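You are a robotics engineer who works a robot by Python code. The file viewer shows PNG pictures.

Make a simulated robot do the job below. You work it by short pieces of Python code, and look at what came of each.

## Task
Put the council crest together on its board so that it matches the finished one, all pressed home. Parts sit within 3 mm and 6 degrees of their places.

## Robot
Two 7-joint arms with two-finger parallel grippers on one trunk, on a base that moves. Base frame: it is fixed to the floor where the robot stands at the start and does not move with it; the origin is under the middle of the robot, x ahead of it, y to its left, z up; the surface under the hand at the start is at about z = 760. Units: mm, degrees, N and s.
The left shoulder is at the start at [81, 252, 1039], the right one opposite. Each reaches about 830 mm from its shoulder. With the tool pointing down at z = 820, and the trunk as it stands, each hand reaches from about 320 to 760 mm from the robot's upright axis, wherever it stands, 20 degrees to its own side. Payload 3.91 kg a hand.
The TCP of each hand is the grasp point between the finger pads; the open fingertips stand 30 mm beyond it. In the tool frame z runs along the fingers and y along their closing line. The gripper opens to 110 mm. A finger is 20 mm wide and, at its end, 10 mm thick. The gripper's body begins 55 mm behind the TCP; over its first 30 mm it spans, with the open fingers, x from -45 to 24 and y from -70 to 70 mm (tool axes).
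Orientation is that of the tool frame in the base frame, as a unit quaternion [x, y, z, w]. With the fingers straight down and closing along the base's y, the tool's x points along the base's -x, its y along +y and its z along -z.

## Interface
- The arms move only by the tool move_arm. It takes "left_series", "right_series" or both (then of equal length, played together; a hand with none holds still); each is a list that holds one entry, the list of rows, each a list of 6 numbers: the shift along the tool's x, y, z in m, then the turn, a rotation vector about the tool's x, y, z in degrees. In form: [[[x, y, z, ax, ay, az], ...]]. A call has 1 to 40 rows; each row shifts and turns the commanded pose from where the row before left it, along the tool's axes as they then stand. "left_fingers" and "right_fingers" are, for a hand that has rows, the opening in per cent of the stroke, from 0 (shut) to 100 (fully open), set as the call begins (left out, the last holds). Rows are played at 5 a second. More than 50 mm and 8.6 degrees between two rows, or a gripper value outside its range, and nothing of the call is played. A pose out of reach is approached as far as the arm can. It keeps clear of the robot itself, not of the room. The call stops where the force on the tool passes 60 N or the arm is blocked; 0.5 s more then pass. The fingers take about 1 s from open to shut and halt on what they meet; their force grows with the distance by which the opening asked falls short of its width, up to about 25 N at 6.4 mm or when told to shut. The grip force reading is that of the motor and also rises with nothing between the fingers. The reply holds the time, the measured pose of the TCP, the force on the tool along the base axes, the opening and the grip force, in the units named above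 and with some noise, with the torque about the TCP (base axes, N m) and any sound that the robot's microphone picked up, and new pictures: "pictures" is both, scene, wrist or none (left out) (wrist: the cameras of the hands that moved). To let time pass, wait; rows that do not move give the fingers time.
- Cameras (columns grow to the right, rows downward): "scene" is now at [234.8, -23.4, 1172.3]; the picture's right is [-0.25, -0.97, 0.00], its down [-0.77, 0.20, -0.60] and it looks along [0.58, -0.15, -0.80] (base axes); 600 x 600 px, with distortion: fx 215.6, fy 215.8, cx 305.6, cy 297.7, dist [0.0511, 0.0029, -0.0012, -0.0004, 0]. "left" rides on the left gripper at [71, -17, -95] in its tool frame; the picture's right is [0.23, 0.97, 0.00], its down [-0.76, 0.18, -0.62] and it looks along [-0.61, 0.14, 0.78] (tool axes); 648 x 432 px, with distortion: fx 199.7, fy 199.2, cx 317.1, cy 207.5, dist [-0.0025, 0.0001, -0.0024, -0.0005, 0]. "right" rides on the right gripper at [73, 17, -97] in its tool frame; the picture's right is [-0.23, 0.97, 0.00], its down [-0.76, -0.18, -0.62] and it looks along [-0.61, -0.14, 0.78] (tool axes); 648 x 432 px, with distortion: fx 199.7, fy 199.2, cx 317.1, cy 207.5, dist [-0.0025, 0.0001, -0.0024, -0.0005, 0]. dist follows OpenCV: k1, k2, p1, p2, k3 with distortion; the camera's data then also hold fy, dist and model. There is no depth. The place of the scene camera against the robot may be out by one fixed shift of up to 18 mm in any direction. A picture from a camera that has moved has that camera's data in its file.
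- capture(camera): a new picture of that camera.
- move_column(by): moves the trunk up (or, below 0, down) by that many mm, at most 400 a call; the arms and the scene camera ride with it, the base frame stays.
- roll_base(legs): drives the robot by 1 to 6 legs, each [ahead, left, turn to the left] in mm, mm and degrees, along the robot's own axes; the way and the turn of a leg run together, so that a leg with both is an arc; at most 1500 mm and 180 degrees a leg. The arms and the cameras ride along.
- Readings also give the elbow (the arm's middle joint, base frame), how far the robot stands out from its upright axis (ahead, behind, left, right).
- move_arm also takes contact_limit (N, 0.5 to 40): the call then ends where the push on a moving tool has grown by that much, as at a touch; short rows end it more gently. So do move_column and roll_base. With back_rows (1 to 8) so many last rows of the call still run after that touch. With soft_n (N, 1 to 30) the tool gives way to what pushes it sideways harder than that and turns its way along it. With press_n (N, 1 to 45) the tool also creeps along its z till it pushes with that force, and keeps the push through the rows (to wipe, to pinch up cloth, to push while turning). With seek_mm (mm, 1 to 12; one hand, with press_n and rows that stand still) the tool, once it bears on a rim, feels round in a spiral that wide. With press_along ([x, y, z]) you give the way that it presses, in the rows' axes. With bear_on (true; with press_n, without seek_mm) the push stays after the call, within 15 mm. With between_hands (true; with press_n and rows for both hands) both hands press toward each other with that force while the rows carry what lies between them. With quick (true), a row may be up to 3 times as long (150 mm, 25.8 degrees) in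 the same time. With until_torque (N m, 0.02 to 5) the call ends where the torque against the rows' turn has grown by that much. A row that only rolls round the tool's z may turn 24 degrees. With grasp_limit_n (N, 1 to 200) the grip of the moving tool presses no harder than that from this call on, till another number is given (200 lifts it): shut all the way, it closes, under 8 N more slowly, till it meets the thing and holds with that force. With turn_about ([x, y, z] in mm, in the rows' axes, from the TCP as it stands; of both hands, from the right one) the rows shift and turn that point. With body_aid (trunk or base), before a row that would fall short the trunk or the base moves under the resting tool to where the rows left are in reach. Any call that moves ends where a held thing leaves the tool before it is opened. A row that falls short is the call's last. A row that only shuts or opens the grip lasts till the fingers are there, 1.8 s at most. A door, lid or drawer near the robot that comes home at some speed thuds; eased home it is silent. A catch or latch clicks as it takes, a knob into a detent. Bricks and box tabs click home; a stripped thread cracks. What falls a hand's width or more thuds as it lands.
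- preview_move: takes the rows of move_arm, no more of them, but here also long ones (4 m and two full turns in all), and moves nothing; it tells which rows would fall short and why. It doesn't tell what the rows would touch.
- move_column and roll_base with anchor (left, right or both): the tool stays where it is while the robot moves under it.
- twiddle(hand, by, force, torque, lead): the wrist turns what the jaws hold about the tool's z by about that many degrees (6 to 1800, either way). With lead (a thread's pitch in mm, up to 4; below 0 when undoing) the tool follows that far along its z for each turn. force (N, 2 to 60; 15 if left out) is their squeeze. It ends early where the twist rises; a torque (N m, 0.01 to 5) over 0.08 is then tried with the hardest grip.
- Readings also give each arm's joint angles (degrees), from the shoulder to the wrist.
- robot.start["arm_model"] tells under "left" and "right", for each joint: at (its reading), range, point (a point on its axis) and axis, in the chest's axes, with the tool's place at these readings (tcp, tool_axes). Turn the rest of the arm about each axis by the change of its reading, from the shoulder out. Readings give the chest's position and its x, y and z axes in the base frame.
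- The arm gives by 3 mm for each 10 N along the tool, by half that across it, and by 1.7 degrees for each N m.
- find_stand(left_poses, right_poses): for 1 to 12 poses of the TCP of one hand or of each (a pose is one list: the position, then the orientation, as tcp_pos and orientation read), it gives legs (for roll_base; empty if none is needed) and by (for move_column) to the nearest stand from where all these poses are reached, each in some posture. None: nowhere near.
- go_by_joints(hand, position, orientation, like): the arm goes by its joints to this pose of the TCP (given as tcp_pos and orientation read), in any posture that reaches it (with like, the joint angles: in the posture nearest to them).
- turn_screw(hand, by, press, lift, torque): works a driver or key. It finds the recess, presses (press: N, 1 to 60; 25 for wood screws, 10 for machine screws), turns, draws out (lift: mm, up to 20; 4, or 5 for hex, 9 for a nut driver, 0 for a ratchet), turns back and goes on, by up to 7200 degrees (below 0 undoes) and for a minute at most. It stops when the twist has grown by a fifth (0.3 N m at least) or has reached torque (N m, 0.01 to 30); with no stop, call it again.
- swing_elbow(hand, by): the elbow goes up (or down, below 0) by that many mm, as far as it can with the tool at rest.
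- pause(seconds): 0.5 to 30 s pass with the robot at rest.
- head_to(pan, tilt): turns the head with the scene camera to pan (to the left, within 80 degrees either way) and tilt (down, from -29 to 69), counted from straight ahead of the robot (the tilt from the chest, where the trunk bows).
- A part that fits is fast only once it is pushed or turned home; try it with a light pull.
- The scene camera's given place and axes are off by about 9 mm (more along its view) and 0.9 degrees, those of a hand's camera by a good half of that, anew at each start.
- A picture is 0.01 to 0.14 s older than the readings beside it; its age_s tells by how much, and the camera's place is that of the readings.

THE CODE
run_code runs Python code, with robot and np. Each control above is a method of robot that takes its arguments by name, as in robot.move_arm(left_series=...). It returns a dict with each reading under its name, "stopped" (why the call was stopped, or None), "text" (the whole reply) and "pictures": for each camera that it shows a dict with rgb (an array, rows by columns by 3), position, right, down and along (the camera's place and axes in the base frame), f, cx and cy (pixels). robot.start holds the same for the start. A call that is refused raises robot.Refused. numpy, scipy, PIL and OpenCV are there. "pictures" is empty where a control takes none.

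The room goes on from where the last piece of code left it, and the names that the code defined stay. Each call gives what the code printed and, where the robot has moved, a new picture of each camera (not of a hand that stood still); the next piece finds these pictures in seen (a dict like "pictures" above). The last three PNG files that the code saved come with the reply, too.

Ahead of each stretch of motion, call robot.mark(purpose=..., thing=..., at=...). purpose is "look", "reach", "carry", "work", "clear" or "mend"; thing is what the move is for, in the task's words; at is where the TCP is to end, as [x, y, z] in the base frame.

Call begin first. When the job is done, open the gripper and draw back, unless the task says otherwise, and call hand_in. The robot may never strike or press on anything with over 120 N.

Request:
begin()

```text
The code runs in /workdir/runs/start0.
time_s: 0.0
left_tcp_pos: [534.2, 176.5, 1090.0]
left_orientation: [0.0, 1.0, -0.001, 0.0]
left_contact_force: [1.0, -0.1, -0.2]
left_moment: [-0.01, 0.02, 0.0]
left_opening: 110.2
left_gripper_force: 0.1
left_joint angles: [142.3, 30.3, -75.4, 83.1, 104.5, -115.2, 58.2]
left_elbow: [364.6, 396.8, 1139.9]
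right_tcp_pos: [435.0, -311.4, 1080.6]
right_orientation: [0.0, 1.0, 0.0, 0.0]
right_contact_force: [0.2, 0.6, 0.7]
right_moment: [-0.03, 0.01, 0.0]
right_opening: 110.1
right_gripper_force: 0.0
right_joint angles: [15.6, 133.3, 37.1, 107.4, 132.3, -88.2, 37.8]
right_elbow: [177.8, -481.5, 1261.6]
trunk travel left (down, up): [-300.0, 214.0]
robot x, y, heading: [0.8, 3.5, -0.3]
stands out: [585.0, 316.0, 470.0, 563.0]
chest position: [62.6, 0.1, 1049.7]
chest axes: [[0.8328, 0.0, -0.5536], [0.0, 1.0, 0.0], [0.5536, 0.0, 0.8328]]
head pan, tilt: [-14.6, 53.0]
at 0 s; pictures: scene, right, left
```

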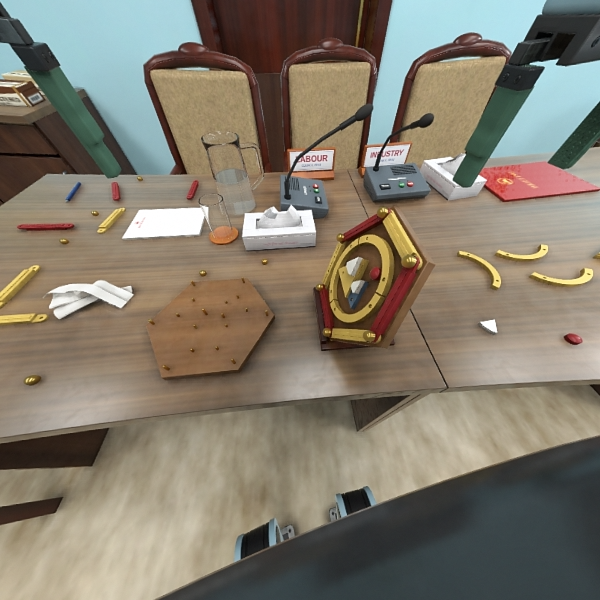

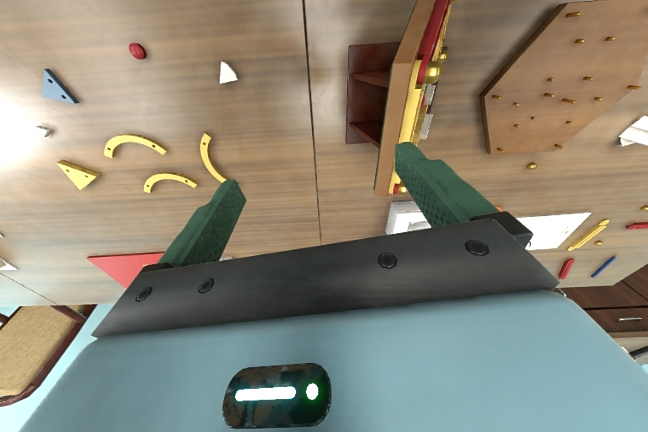

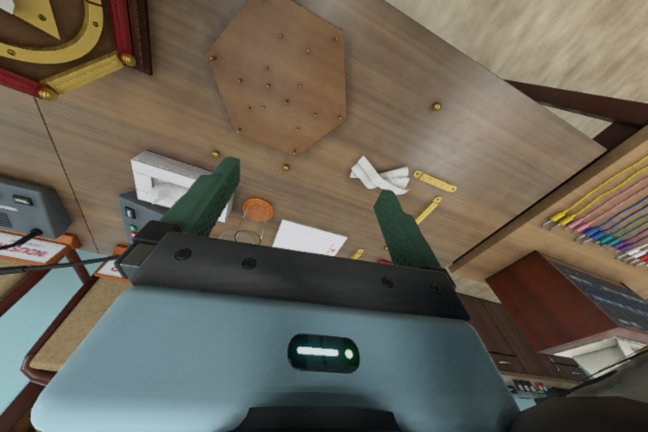

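```python
import cv2, json, pickle
from PIL import Image
print(robot.start.keys())
for k,v in robot.start['pictures'].items():
    print(k,{a:(b if a!='rgb' else b.shape) for a,b in v.items()})
print(robot.start['arm_model'])
def crop(p,x0,y0,x1,y1,s,name):
    im=p['rgb'] if isinstance(p,dict) else p
    c=cv2.resize(im[y0:y1,x0:x1],None,fx=s,fy=s,interpolation=cv2.INTER_CUBIC)
    Image.fromarray(c).save(name)
P0=robot.start['pictures']
crop(P0['scene'],0,150,300,420,4,'a.png')
crop(P0['scene'],300,150,600,420,4,'b.png')
crop(P0['scene'],300,195,450,360,7,'c.png')
```

```text
dict_keys(['stopped', 'text', 'time_s', 'left_tcp_pos', 'left_orientation', 'left_contact_force', 'left_moment', 'left_opening', 'left_gripper_force', 'left_joint angles', 'left_elbow', 'right_tcp_pos', 'right_orientation', 'right_contact_force', 'right_moment', 'right_opening', 'right_gripper_force', 'right_joint angles', 'right_elbow', 'trunk travel left (down, up)', 'robot x, y, heading', 'stands out', 'chest position', 'chest axes', 'head pan, tilt', 'pictures', 'arm_model'])
scene {'position': array([ 234.8,  -23.4, 1172.3]), 'right': array([-0.252 , -0.9677,  0.    ]), 'down': array([-0.7733,  0.2014, -0.6012]), 'along': array([ 0.5818, -0.1515, -0.7991]), 'f': 215.6, 'cx': 305.6, 'cy': 297.7, 'fy': 215.8, 'dist': array([ 0.0511,  0.0029, -0.0012, -0.0004,  0.    ]), 'model': 'radial', 'age_s': 0.026, 'rgb': (600, 600, 3)}
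right {'position': array([ 362.1, -293.9, 1178.8]), 'right': array([2.269e-01, 9.739e-01, 3.000e-04]), 'down': array([ 0.761 , -0.1775,  0.6239]), 'along': array([ 0.6078, -0.1414, -0.7814]), 'f': 199.7, 'cx': 317.1, 'cy': 207.5, 'fy': 199.2, 'dist': array([-0.0025,  0.0001, -0.0024, -0.0005,  0.    ]), 'model': 'radial', 'age_s': 0.042, 'rgb': (432, 648, 3)}
left {'position': array([ 463.8,  159.7, 1185.6]), 'right': array([-2.282e-01,  9.736e-01, -4.000e-04]), 'down': array([0.7617, 0.1787, 0.6228]), 'along': array([ 0.6065,  0.1419, -0.7823]), 'f': 199.7, 'cx': 317.1, 'cy': 207.5, 'fy': 199.2, 'dist': array([-0.0025,  0.0001, -0.0024, -0.0005,  0.    ]), 'model': 'radial', 'age_s': 0.034, 'rgb': (432, 648, 3)}
{'left': {'at': [142.29, 30.27, -75.4, 83.11, 104.54, -115.17, 58.22], 'range': [[-66.0, 170.0], [-23.0, 147.0], [-147.0, 147.0], [2.0, 144.0], [-164.0, 164.0], [-115.0, 115.0], [-172.0, 172.0]], 'point': [[20.0, 182.0, 0.0], [20.0, 252.0, 0.0], [72.7, 302.3, 68.2], [198.8, 394.7, 243.6], [230.0, 337.1, 322.8], [263.8, 176.3, 451.9], [294.3, 176.3, 406.1]], 'axis': [[0.0, -1.0, 0.0], [-0.7911, 0.0, 0.6116], [-0.5283, -0.504, -0.6833], [0.8433, -0.2177, -0.4914], [-0.1616, 0.7693, -0.6181], [-0.7079, -0.5268, -0.4706], [-0.5536, -0.0001, 0.8328]], 'slides': [False, False, False, False, False, False, False], 'tcp': [369.0, 176.3, 293.6], 'tool_axes': [[-0.8328, -0.0001, -0.5536], [-0.0001, 1.0, 0.0], [0.5536, 0.0001, -0.8328]]}, 'right': {'at': [15.57, 133.3, 37.14, 107.35, 132.29, -88.18, 37.82], 'range': [[-66.0, 170.0], [-23.0, 147.0], [-147.0, 147.0], [2.0, 144.0], [-164.0, 164.0], [-115.0, 115.0], [-172.0, 172.0]], 'point': [[20.0, -182.0, 0.0], [20.0, -252.0, 0.0], [1.6, -324.7, 66.0], [-21.8, -481.8, 239.0], [45.1, -438.7, 304.0], [186.2, -310.8, 389.9], [216.7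, -310.8, 344.2]], 'axis': [[0.0, -1.0, 0.0], [-0.9633, 0.0, -0.2685], [-0.1841, -0.7278, 0.6606], [-0.7374, 0.5467, 0.3967], [0.6752, 0.6123, 0.4113], [0.5096, -0.7904, 0.3401], [0.5545, -0.0005, -0.8322]], 'slides': [False, False, False, False, False, False, False], 'tcp': [291.5, -310.9, 231.8], 'tool_axes': [[-0.8322, 0.0007, -0.5545], [0.0009, 1.0, -0.0001], [0.5545, -0.0005, -0.8322]]}}
at 0 s; pictures: a.png, b.png, c.png
```

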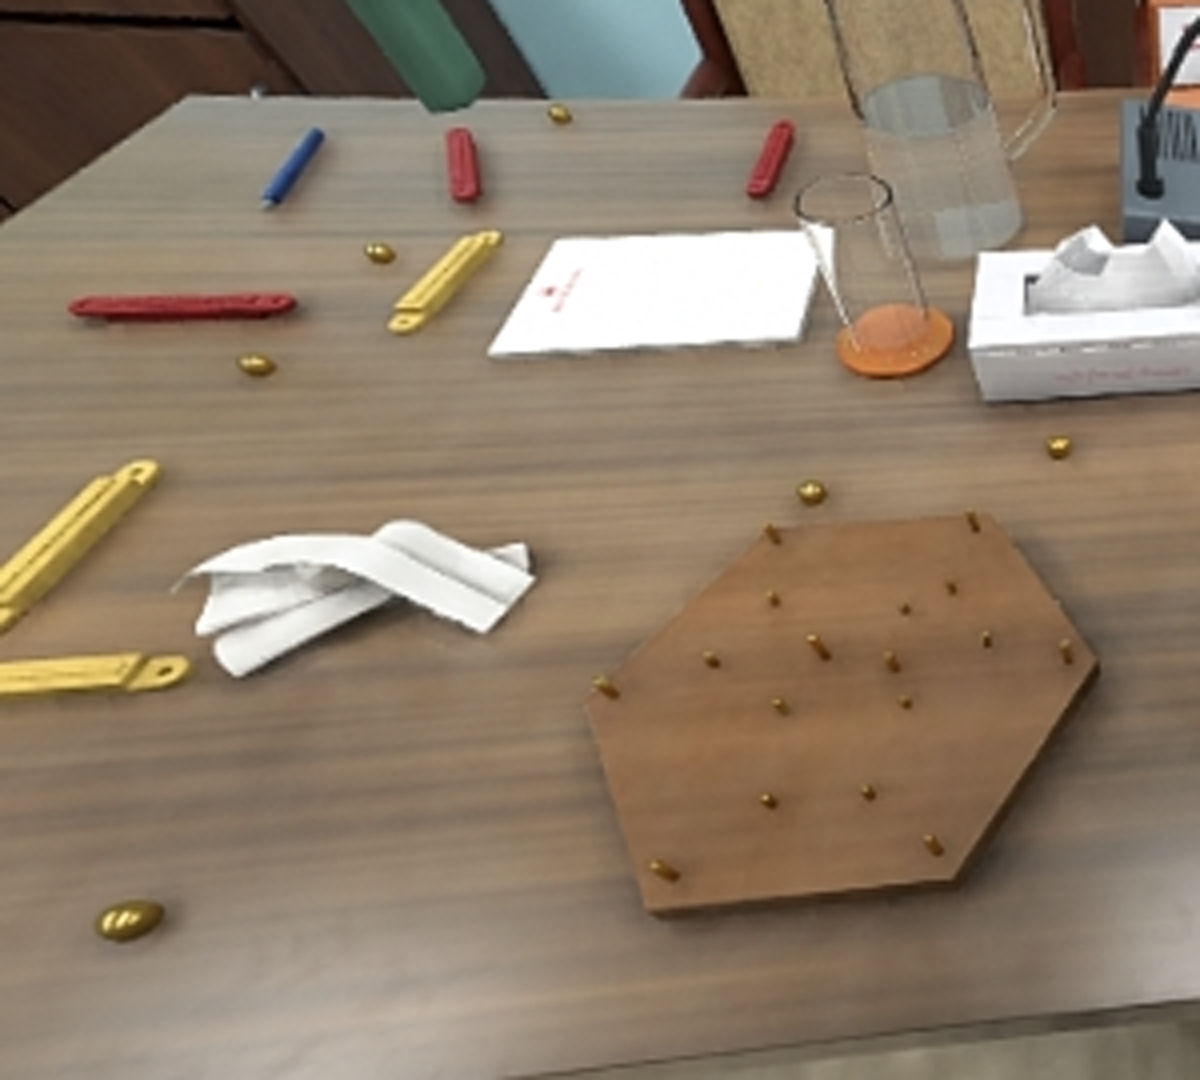

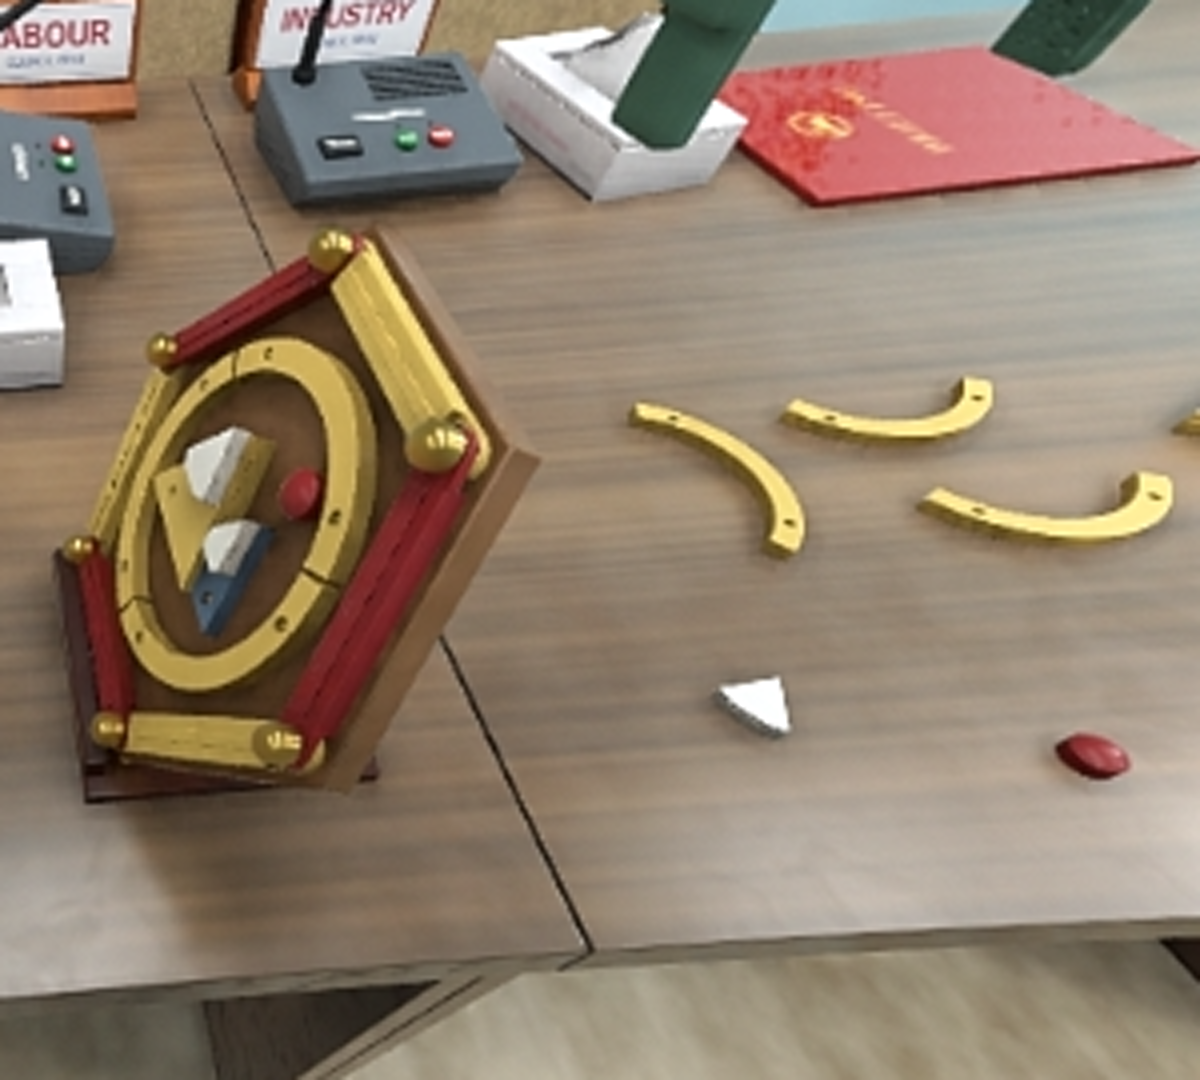

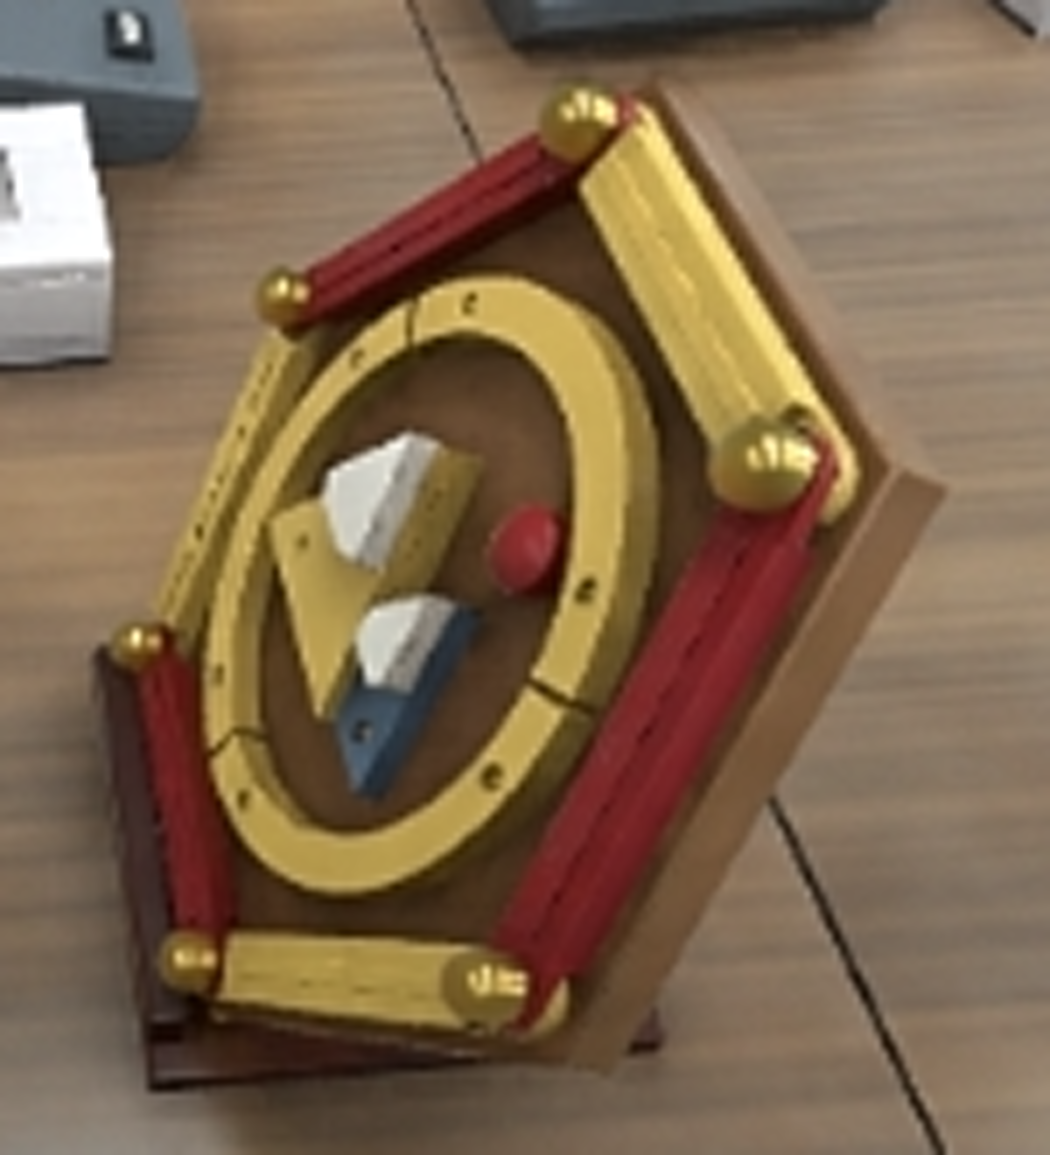

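```python
crop(P0['right'],0,0,324,260,4,'a.png')
crop(P0['right'],324,0,648,300,4,'b.png')
crop(P0['left'],0,0,480,280,3,'c.png')
```

```text
at 0 s; pictures: a.png, b.png, c.png
```

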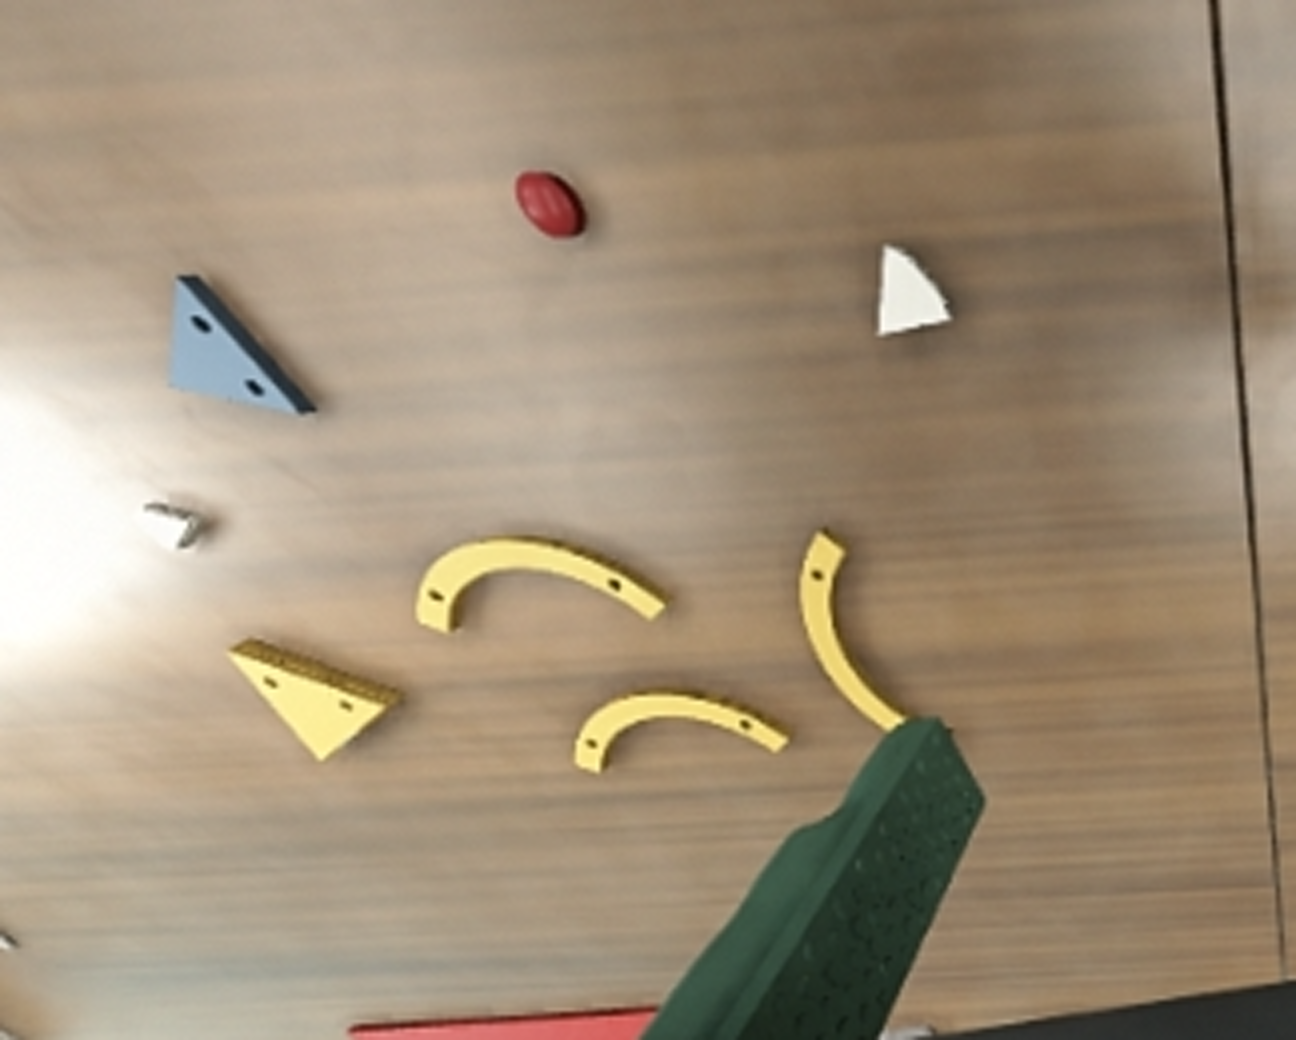

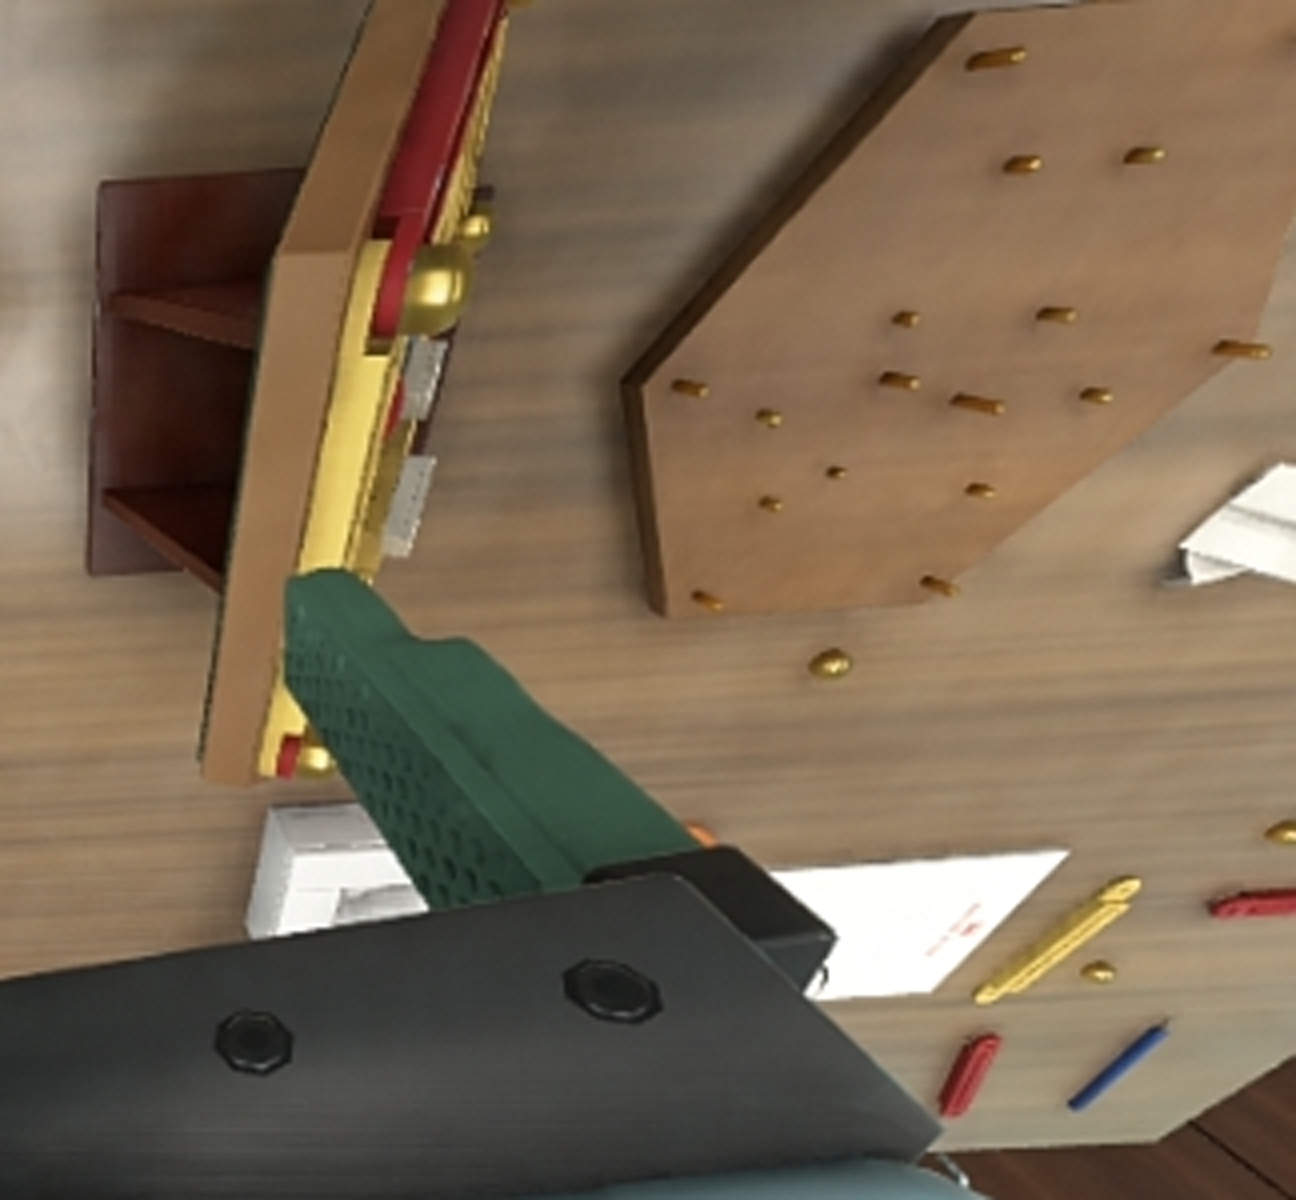

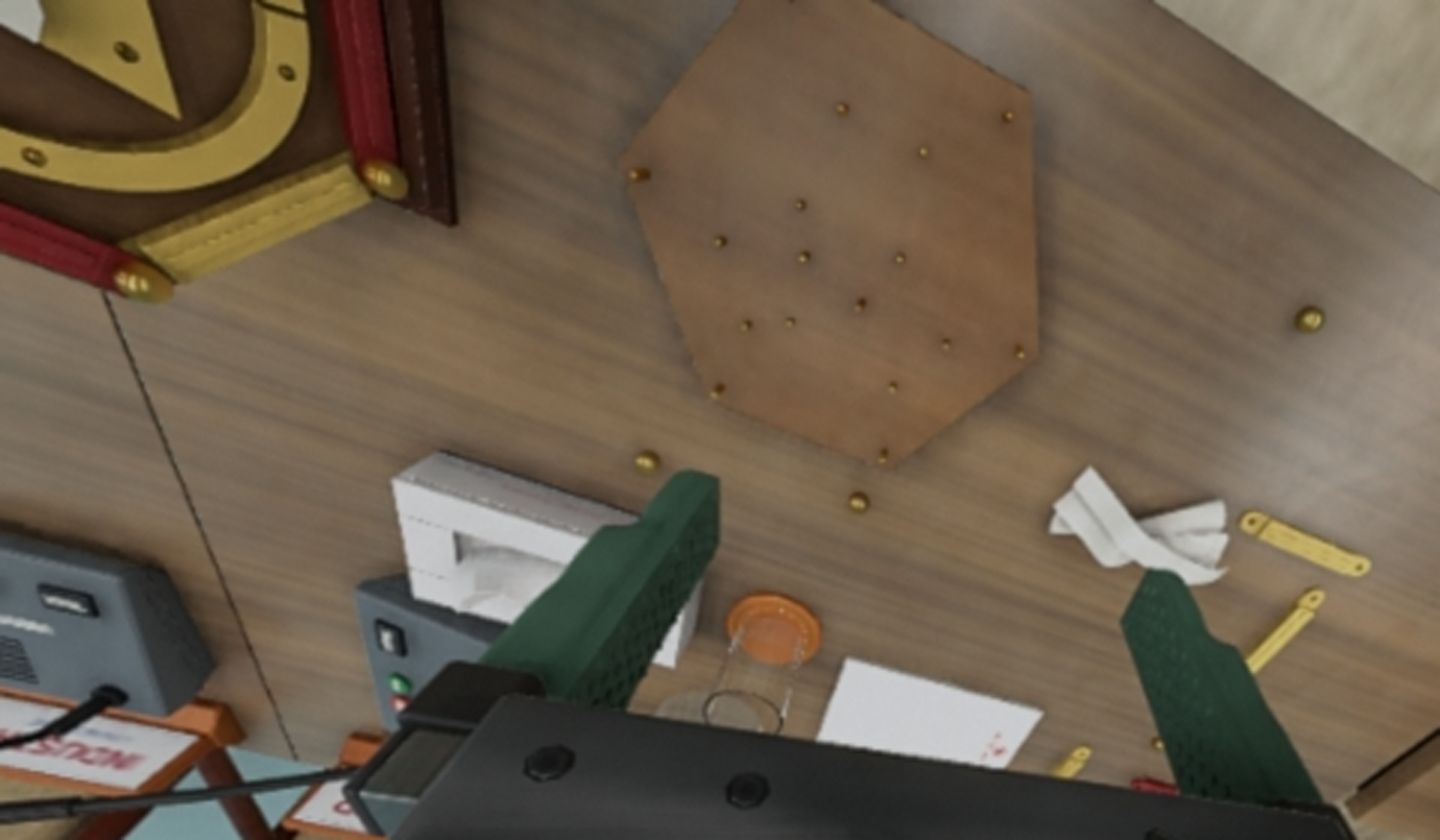

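```python
from scipy.spatial.transform import Rotation as Rot
from scipy.optimize import least_squares
def camR(p):
    R=np.array([p['right'],p['down'],p['along']],float)
    U,S,Vt=np.linalg.svd(R); return U@Vt
def Kof(p): return np.array([[p['f'],0,p['cx']],[0,p['fy'],p['cy']],[0,0,1.]])
def proj(p,X):
    X=np.atleast_2d(np.asarray(X,float))
    c=(X-p['position'])@camR(p).T
    x=c[:,0]/c[:,2];y=c[:,1]/c[:,2]
    k1,k2,p1,p2,k3=p['dist']; r2=x*x+y*y
    f=1+k1*r2+k2*r2**2+k3*r2**3
    xd=x*f+2*p1*x*y+p2*(r2+2*x*x); yd=y*f+p1*(r2+2*y*y)+2*p2*x*y
    uv=np.stack([p['f']*xd+p['cx'],p['fy']*yd+p['cy']],1)
    uv[c[:,2]<=1]=-1e4
    return uv
def ray(p,uv):
    uv=np.atleast_2d(np.asarray(uv,float))
    xd=(uv[:,0]-p['cx'])/p['f']; yd=(uv[:,1]-p['cy'])/p['fy']
    k1,k2,p1,p2,k3=p['dist']; x=xd.copy();y=yd.copy()
    for _ in range(40):
        r2=x*x+y*y; f=1+k1*r2+k2*r2**2+k3*r2**3
        x=(xd-2*p1*x*y-p2*(r2+2*x*x))/f; y=(yd-p1*(r2+2*y*y)-2*p2*x*y)/f
    d=np.stack([x,y,np.ones_like(x)],1)@camR(p)
    return d/np.linalg.norm(d,axis=1)[:,None]
def onz(p,uv,z):
    d=ray(p,uv); t=(z-p['position'][2])/d[:,2]
    return p['position']+d*t[:,None]
def topdown(p,x0,x1,y0,y1,z,s,name=None,grid=50,img=None):
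    # image up = +x, image left=+y
    H=int((x1-x0)*s);W=int((y1-y0)*s)
    xs=x1-(np.arange(H)+.5)/s; ys=y1-(np.arange(W)+.5)/s
    XX,YY=np.meshgrid(xs,ys,indexing='ij')
    uv=proj(p,np.stack([XX.ravel(),YY.ravel(),np.full(XX.size,z)],1)).reshape(H,W,2).astype(np.float32)
    im=cv2.remap(p['rgb'] if img is None else img,uv[...,0],uv[...,1],cv2.INTER_CUBIC)
    if grid:
        im=im.copy()
        for x in np.arange(np.ceil(x0/grid)*grid,x1,grid):
            r=int((x1-x)*s); 
            for y in np.arange(np.ceil(y0/grid)*grid,y1,grid):
                c=int((y1-y)*s); cv2.drawMarker(im,(c,r),(0,255,255),cv2.MARKER_CROSS,7,1)
            cv2.putText(im,str(int(x)),(2,r+4),cv2.FONT_HERSHEY_SIMPLEX,.4,(0,255,255),1)
        for y in np.arange(np.ceil(y0/grid)*grid,y1,grid):
            c=int((y1-y)*s); cv2.putText(im,str(int(y)),(c-12,12),cv2.FONT_HERSHEY_SIMPLEX,.4,(0,255,255),1)
    if name: Image.fromarray(im).save(name)
    return im
topdown(P0['scene'],250,1250,-900,900,760,0.85,'a.png',100)
topdown(P0['left'],250,1250,-400,1000,760,1,'b.png',100)
topdown(P0['right'],250,1250,-900,600,760,1,'c.png',100)
```

```text
at 0 s; pictures: a.png, b.png, c.png
```

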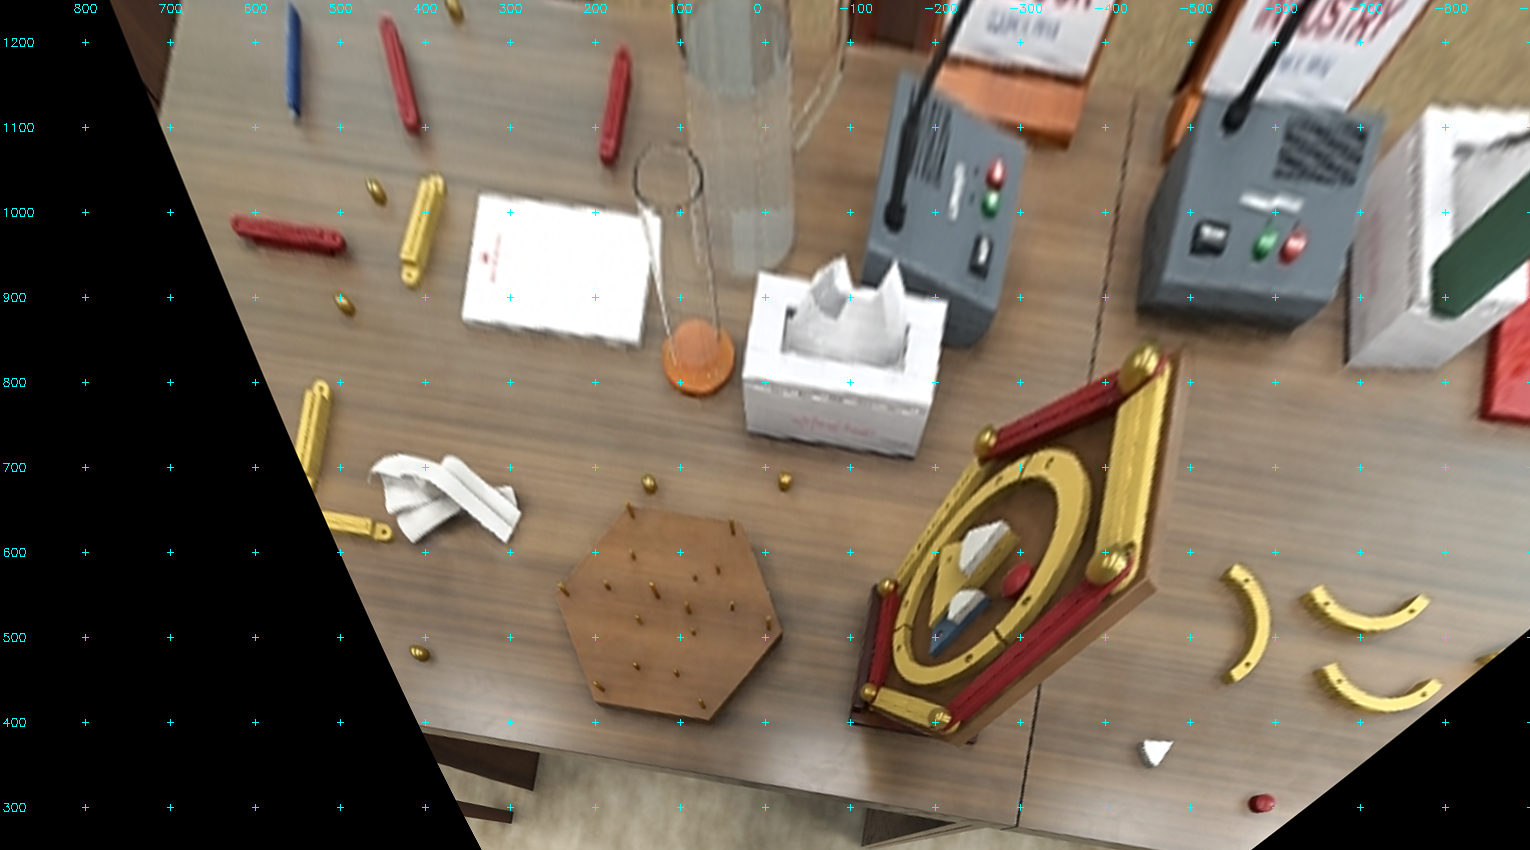

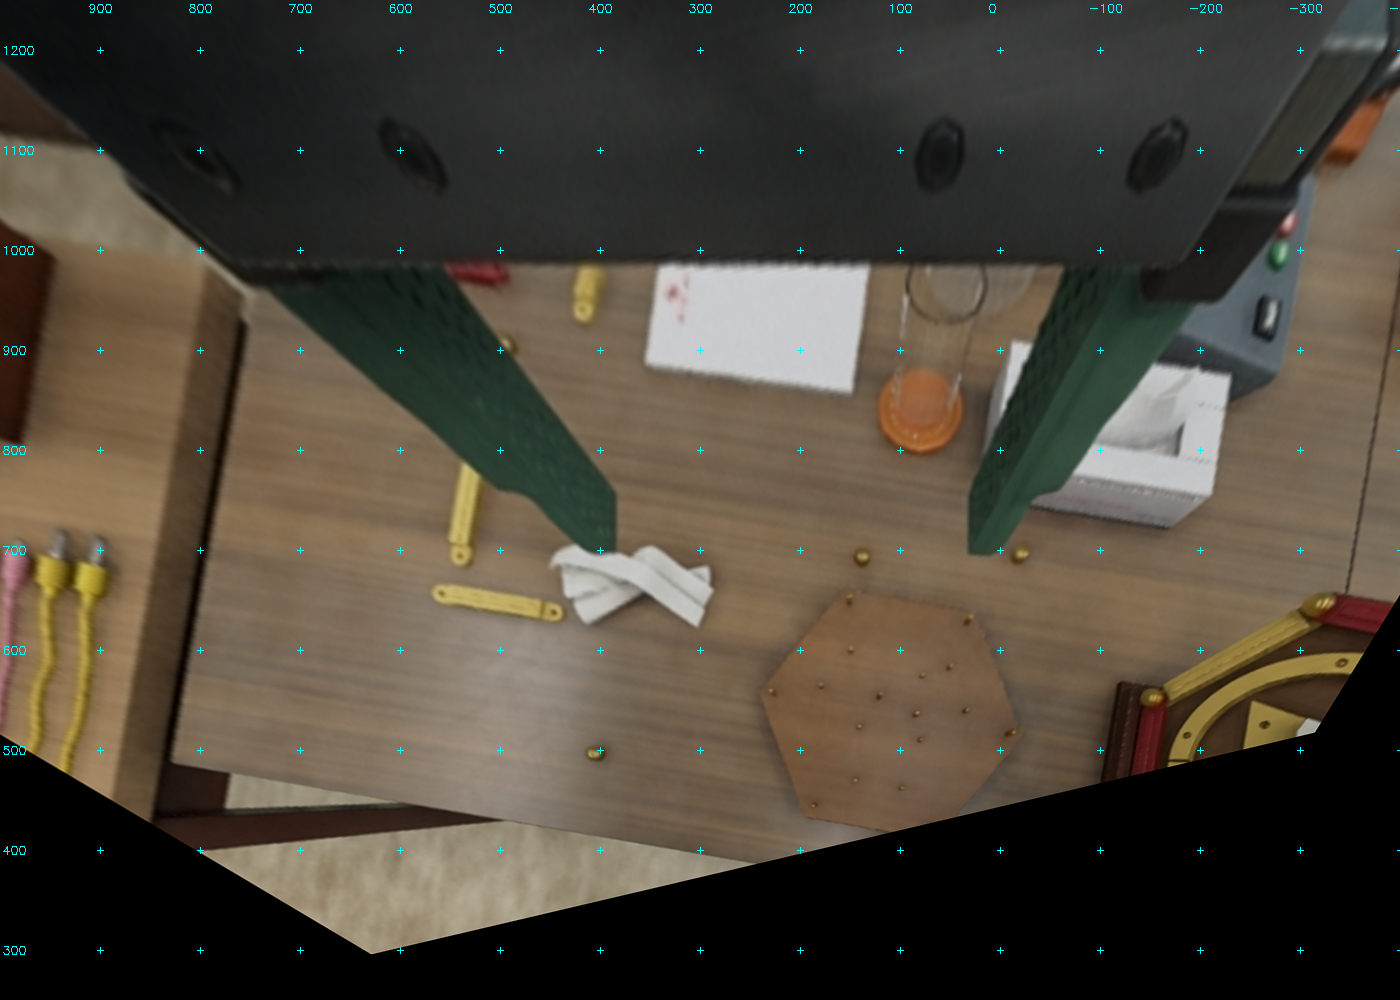

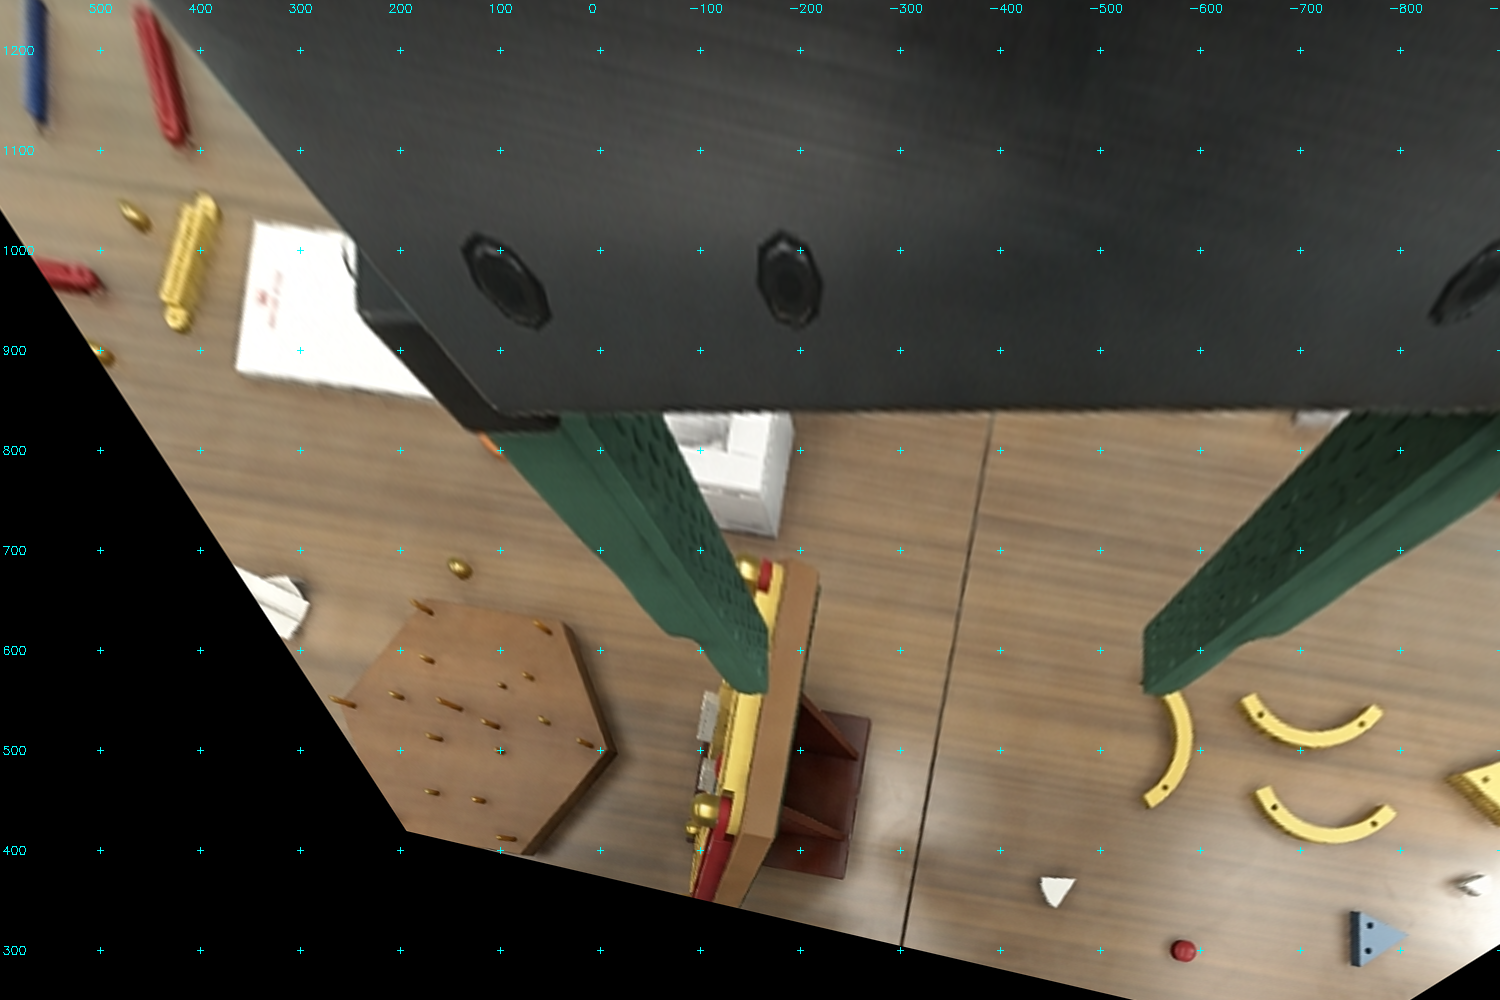

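```python
def avgcap(cam,n=6):
    ps=[]
    for i in range(n):
        r=robot.capture(camera=cam)
        p=r['pictures'][cam] if 'pictures' in r else r
        ps.append(p)
    q=dict(ps[-1]); q['rgb']=np.clip(np.mean([p['rgb'].astype(np.float32) for p in ps],0)+.5,0,255).astype(np.uint8)
    for k in ['position','right','down','along']: q[k]=np.mean([p[k] for p in ps],0)
    q['all']=[{k:p[k] for k in ['position','right','down','along']} for p in ps]
    return q
r=robot.capture(camera='left'); print(r.keys()); print(r['text'])
A0={c:avgcap(c) for c in ['scene','left','right']}
for c in A0: print(c,[a['position'] for a in A0[c]['all']],[a['along'] for a in A0[c]['all']])
robot.mark(purpose='look',thing='crest parts on the table',at=[435,-311,1081])
r=robot.head_to(pan=-58,tilt=42); S_R=avgcap('scene'); print(r['text'])
r=robot.head_to(pan=28,tilt=40); S_L=avgcap('scene')
crop(S_R,0,0,600,600,2,'a.png'); crop(S_L,0,0,600,600,2,'b.png')
```

```text
dict_keys(['stopped', 'text', 'taken', 'pictures'])
taken
scene [array([ 234.8,  -23.4, 1172.3]), array([ 234.8,  -23.4, 1172.3]), array([ 234.8,  -23.4, 1172.3]), array([ 234.8,  -23.4, 1172.3]), array([ 234.8,  -23.4, 1172.3]), array([ 234.8,  -23.4, 1172.3])] [array([ 0.5818, -0.1515, -0.7991]), array([ 0.5818, -0.1515, -0.7991]), array([ 0.5818, -0.1515, -0.7991]), array([ 0.5818, -0.1515, -0.7991]), array([ 0.5818, -0.1515, -0.7991]), array([ 0.5818, -0.1515, -0.7991])]
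left [array([ 463.8,  159.7, 1185.6]), array([ 463.8,  159.7, 1185.6]), array([ 463.8,  159.7, 1185.6]), array([ 463.8,  159.7, 1185.6]), array([ 463.8,  159.7, 1185.6]), array([ 463.8,  159.7, 1185.6])] [array([ 0.6065,  0.1419, -0.7823]), array([ 0.6065,  0.1419, -0.7823]), array([ 0.6065,  0.1419, -0.7823]), array([ 0.6065,  0.1419, -0.7823]), array([ 0.6065,  0.1419, -0.7823]), array([ 0.6065,  0.1419, -0.7823])]
right [array([ 362.1, -293.9, 1178.8]), array([ 362.1, -293.9, 1178.8]), array([ 362.1, -293.9, 1178.8]), array([ 362.1, -293.9, 1178.8]), array([ 362.1, -293.9, 1178.8]), array([ 362.1, -293.9, 1178.8])] [array([ 0.6078, -0.1414, -0.7814]), array([ 0.6078, -0.1414, -0.7814]), array([ 0.6078, -0.1414, -0.7814]), array([ 0.6078, -0.1414, -0.7814]), array([ 0.6078, -0.1414, -0.7814]), array([ 0.6078, -0.1414, -0.7814])]
time_s: 1.5
left_tcp_pos: [534.2, 176.6, 1090.0]
left_orientation: [0.0, 1.0, -0.001, 0.0]
left_contact_force: [0.8, -0.6, 0.1]
left_moment: [-0.01, 0.0, 0.02]
left_opening: 110.2
left_gripper_force: 0.0
left_joint angles: [142.3, 30.3, -75.4, 83.1, 104.5, -115.2, 58.2]
left_elbow: [364.6, 396.8, 1139.9]
right_tcp_pos: [435.0, -311.4, 1080.6]
right_orientation: [0.0, 1.0, 0.0, 0.0]
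right_contact_force: [0.5, -1.1, -0.2]
right_moment: [0.03, -0.03, 0.01]
right_opening: 110.1
right_gripper_force: 0.1
right_joint angles: [15.6, 133.3, 37.1, 107.4, 132.3, -88.2, 37.8]
right_elbow: [177.8, -481.5, 1261.6]
trunk travel left (down, up): [-300.0, 214.0]
robot x, y, heading: [0.8, 3.5, -0.3]
stands out: [585.0, 316.0, 470.0, 563.0]
chest position: [62.6, 0.1, 1049.7]
chest axes: [[0.8328, 0.0, -0.5536], [0.0, 1.0, 0.0], [0.5536, 0.0, 0.8328]]
head pan, tilt: [-58.1, 42.0]
at 4 s; pictures: scene, a.png, b.png
```

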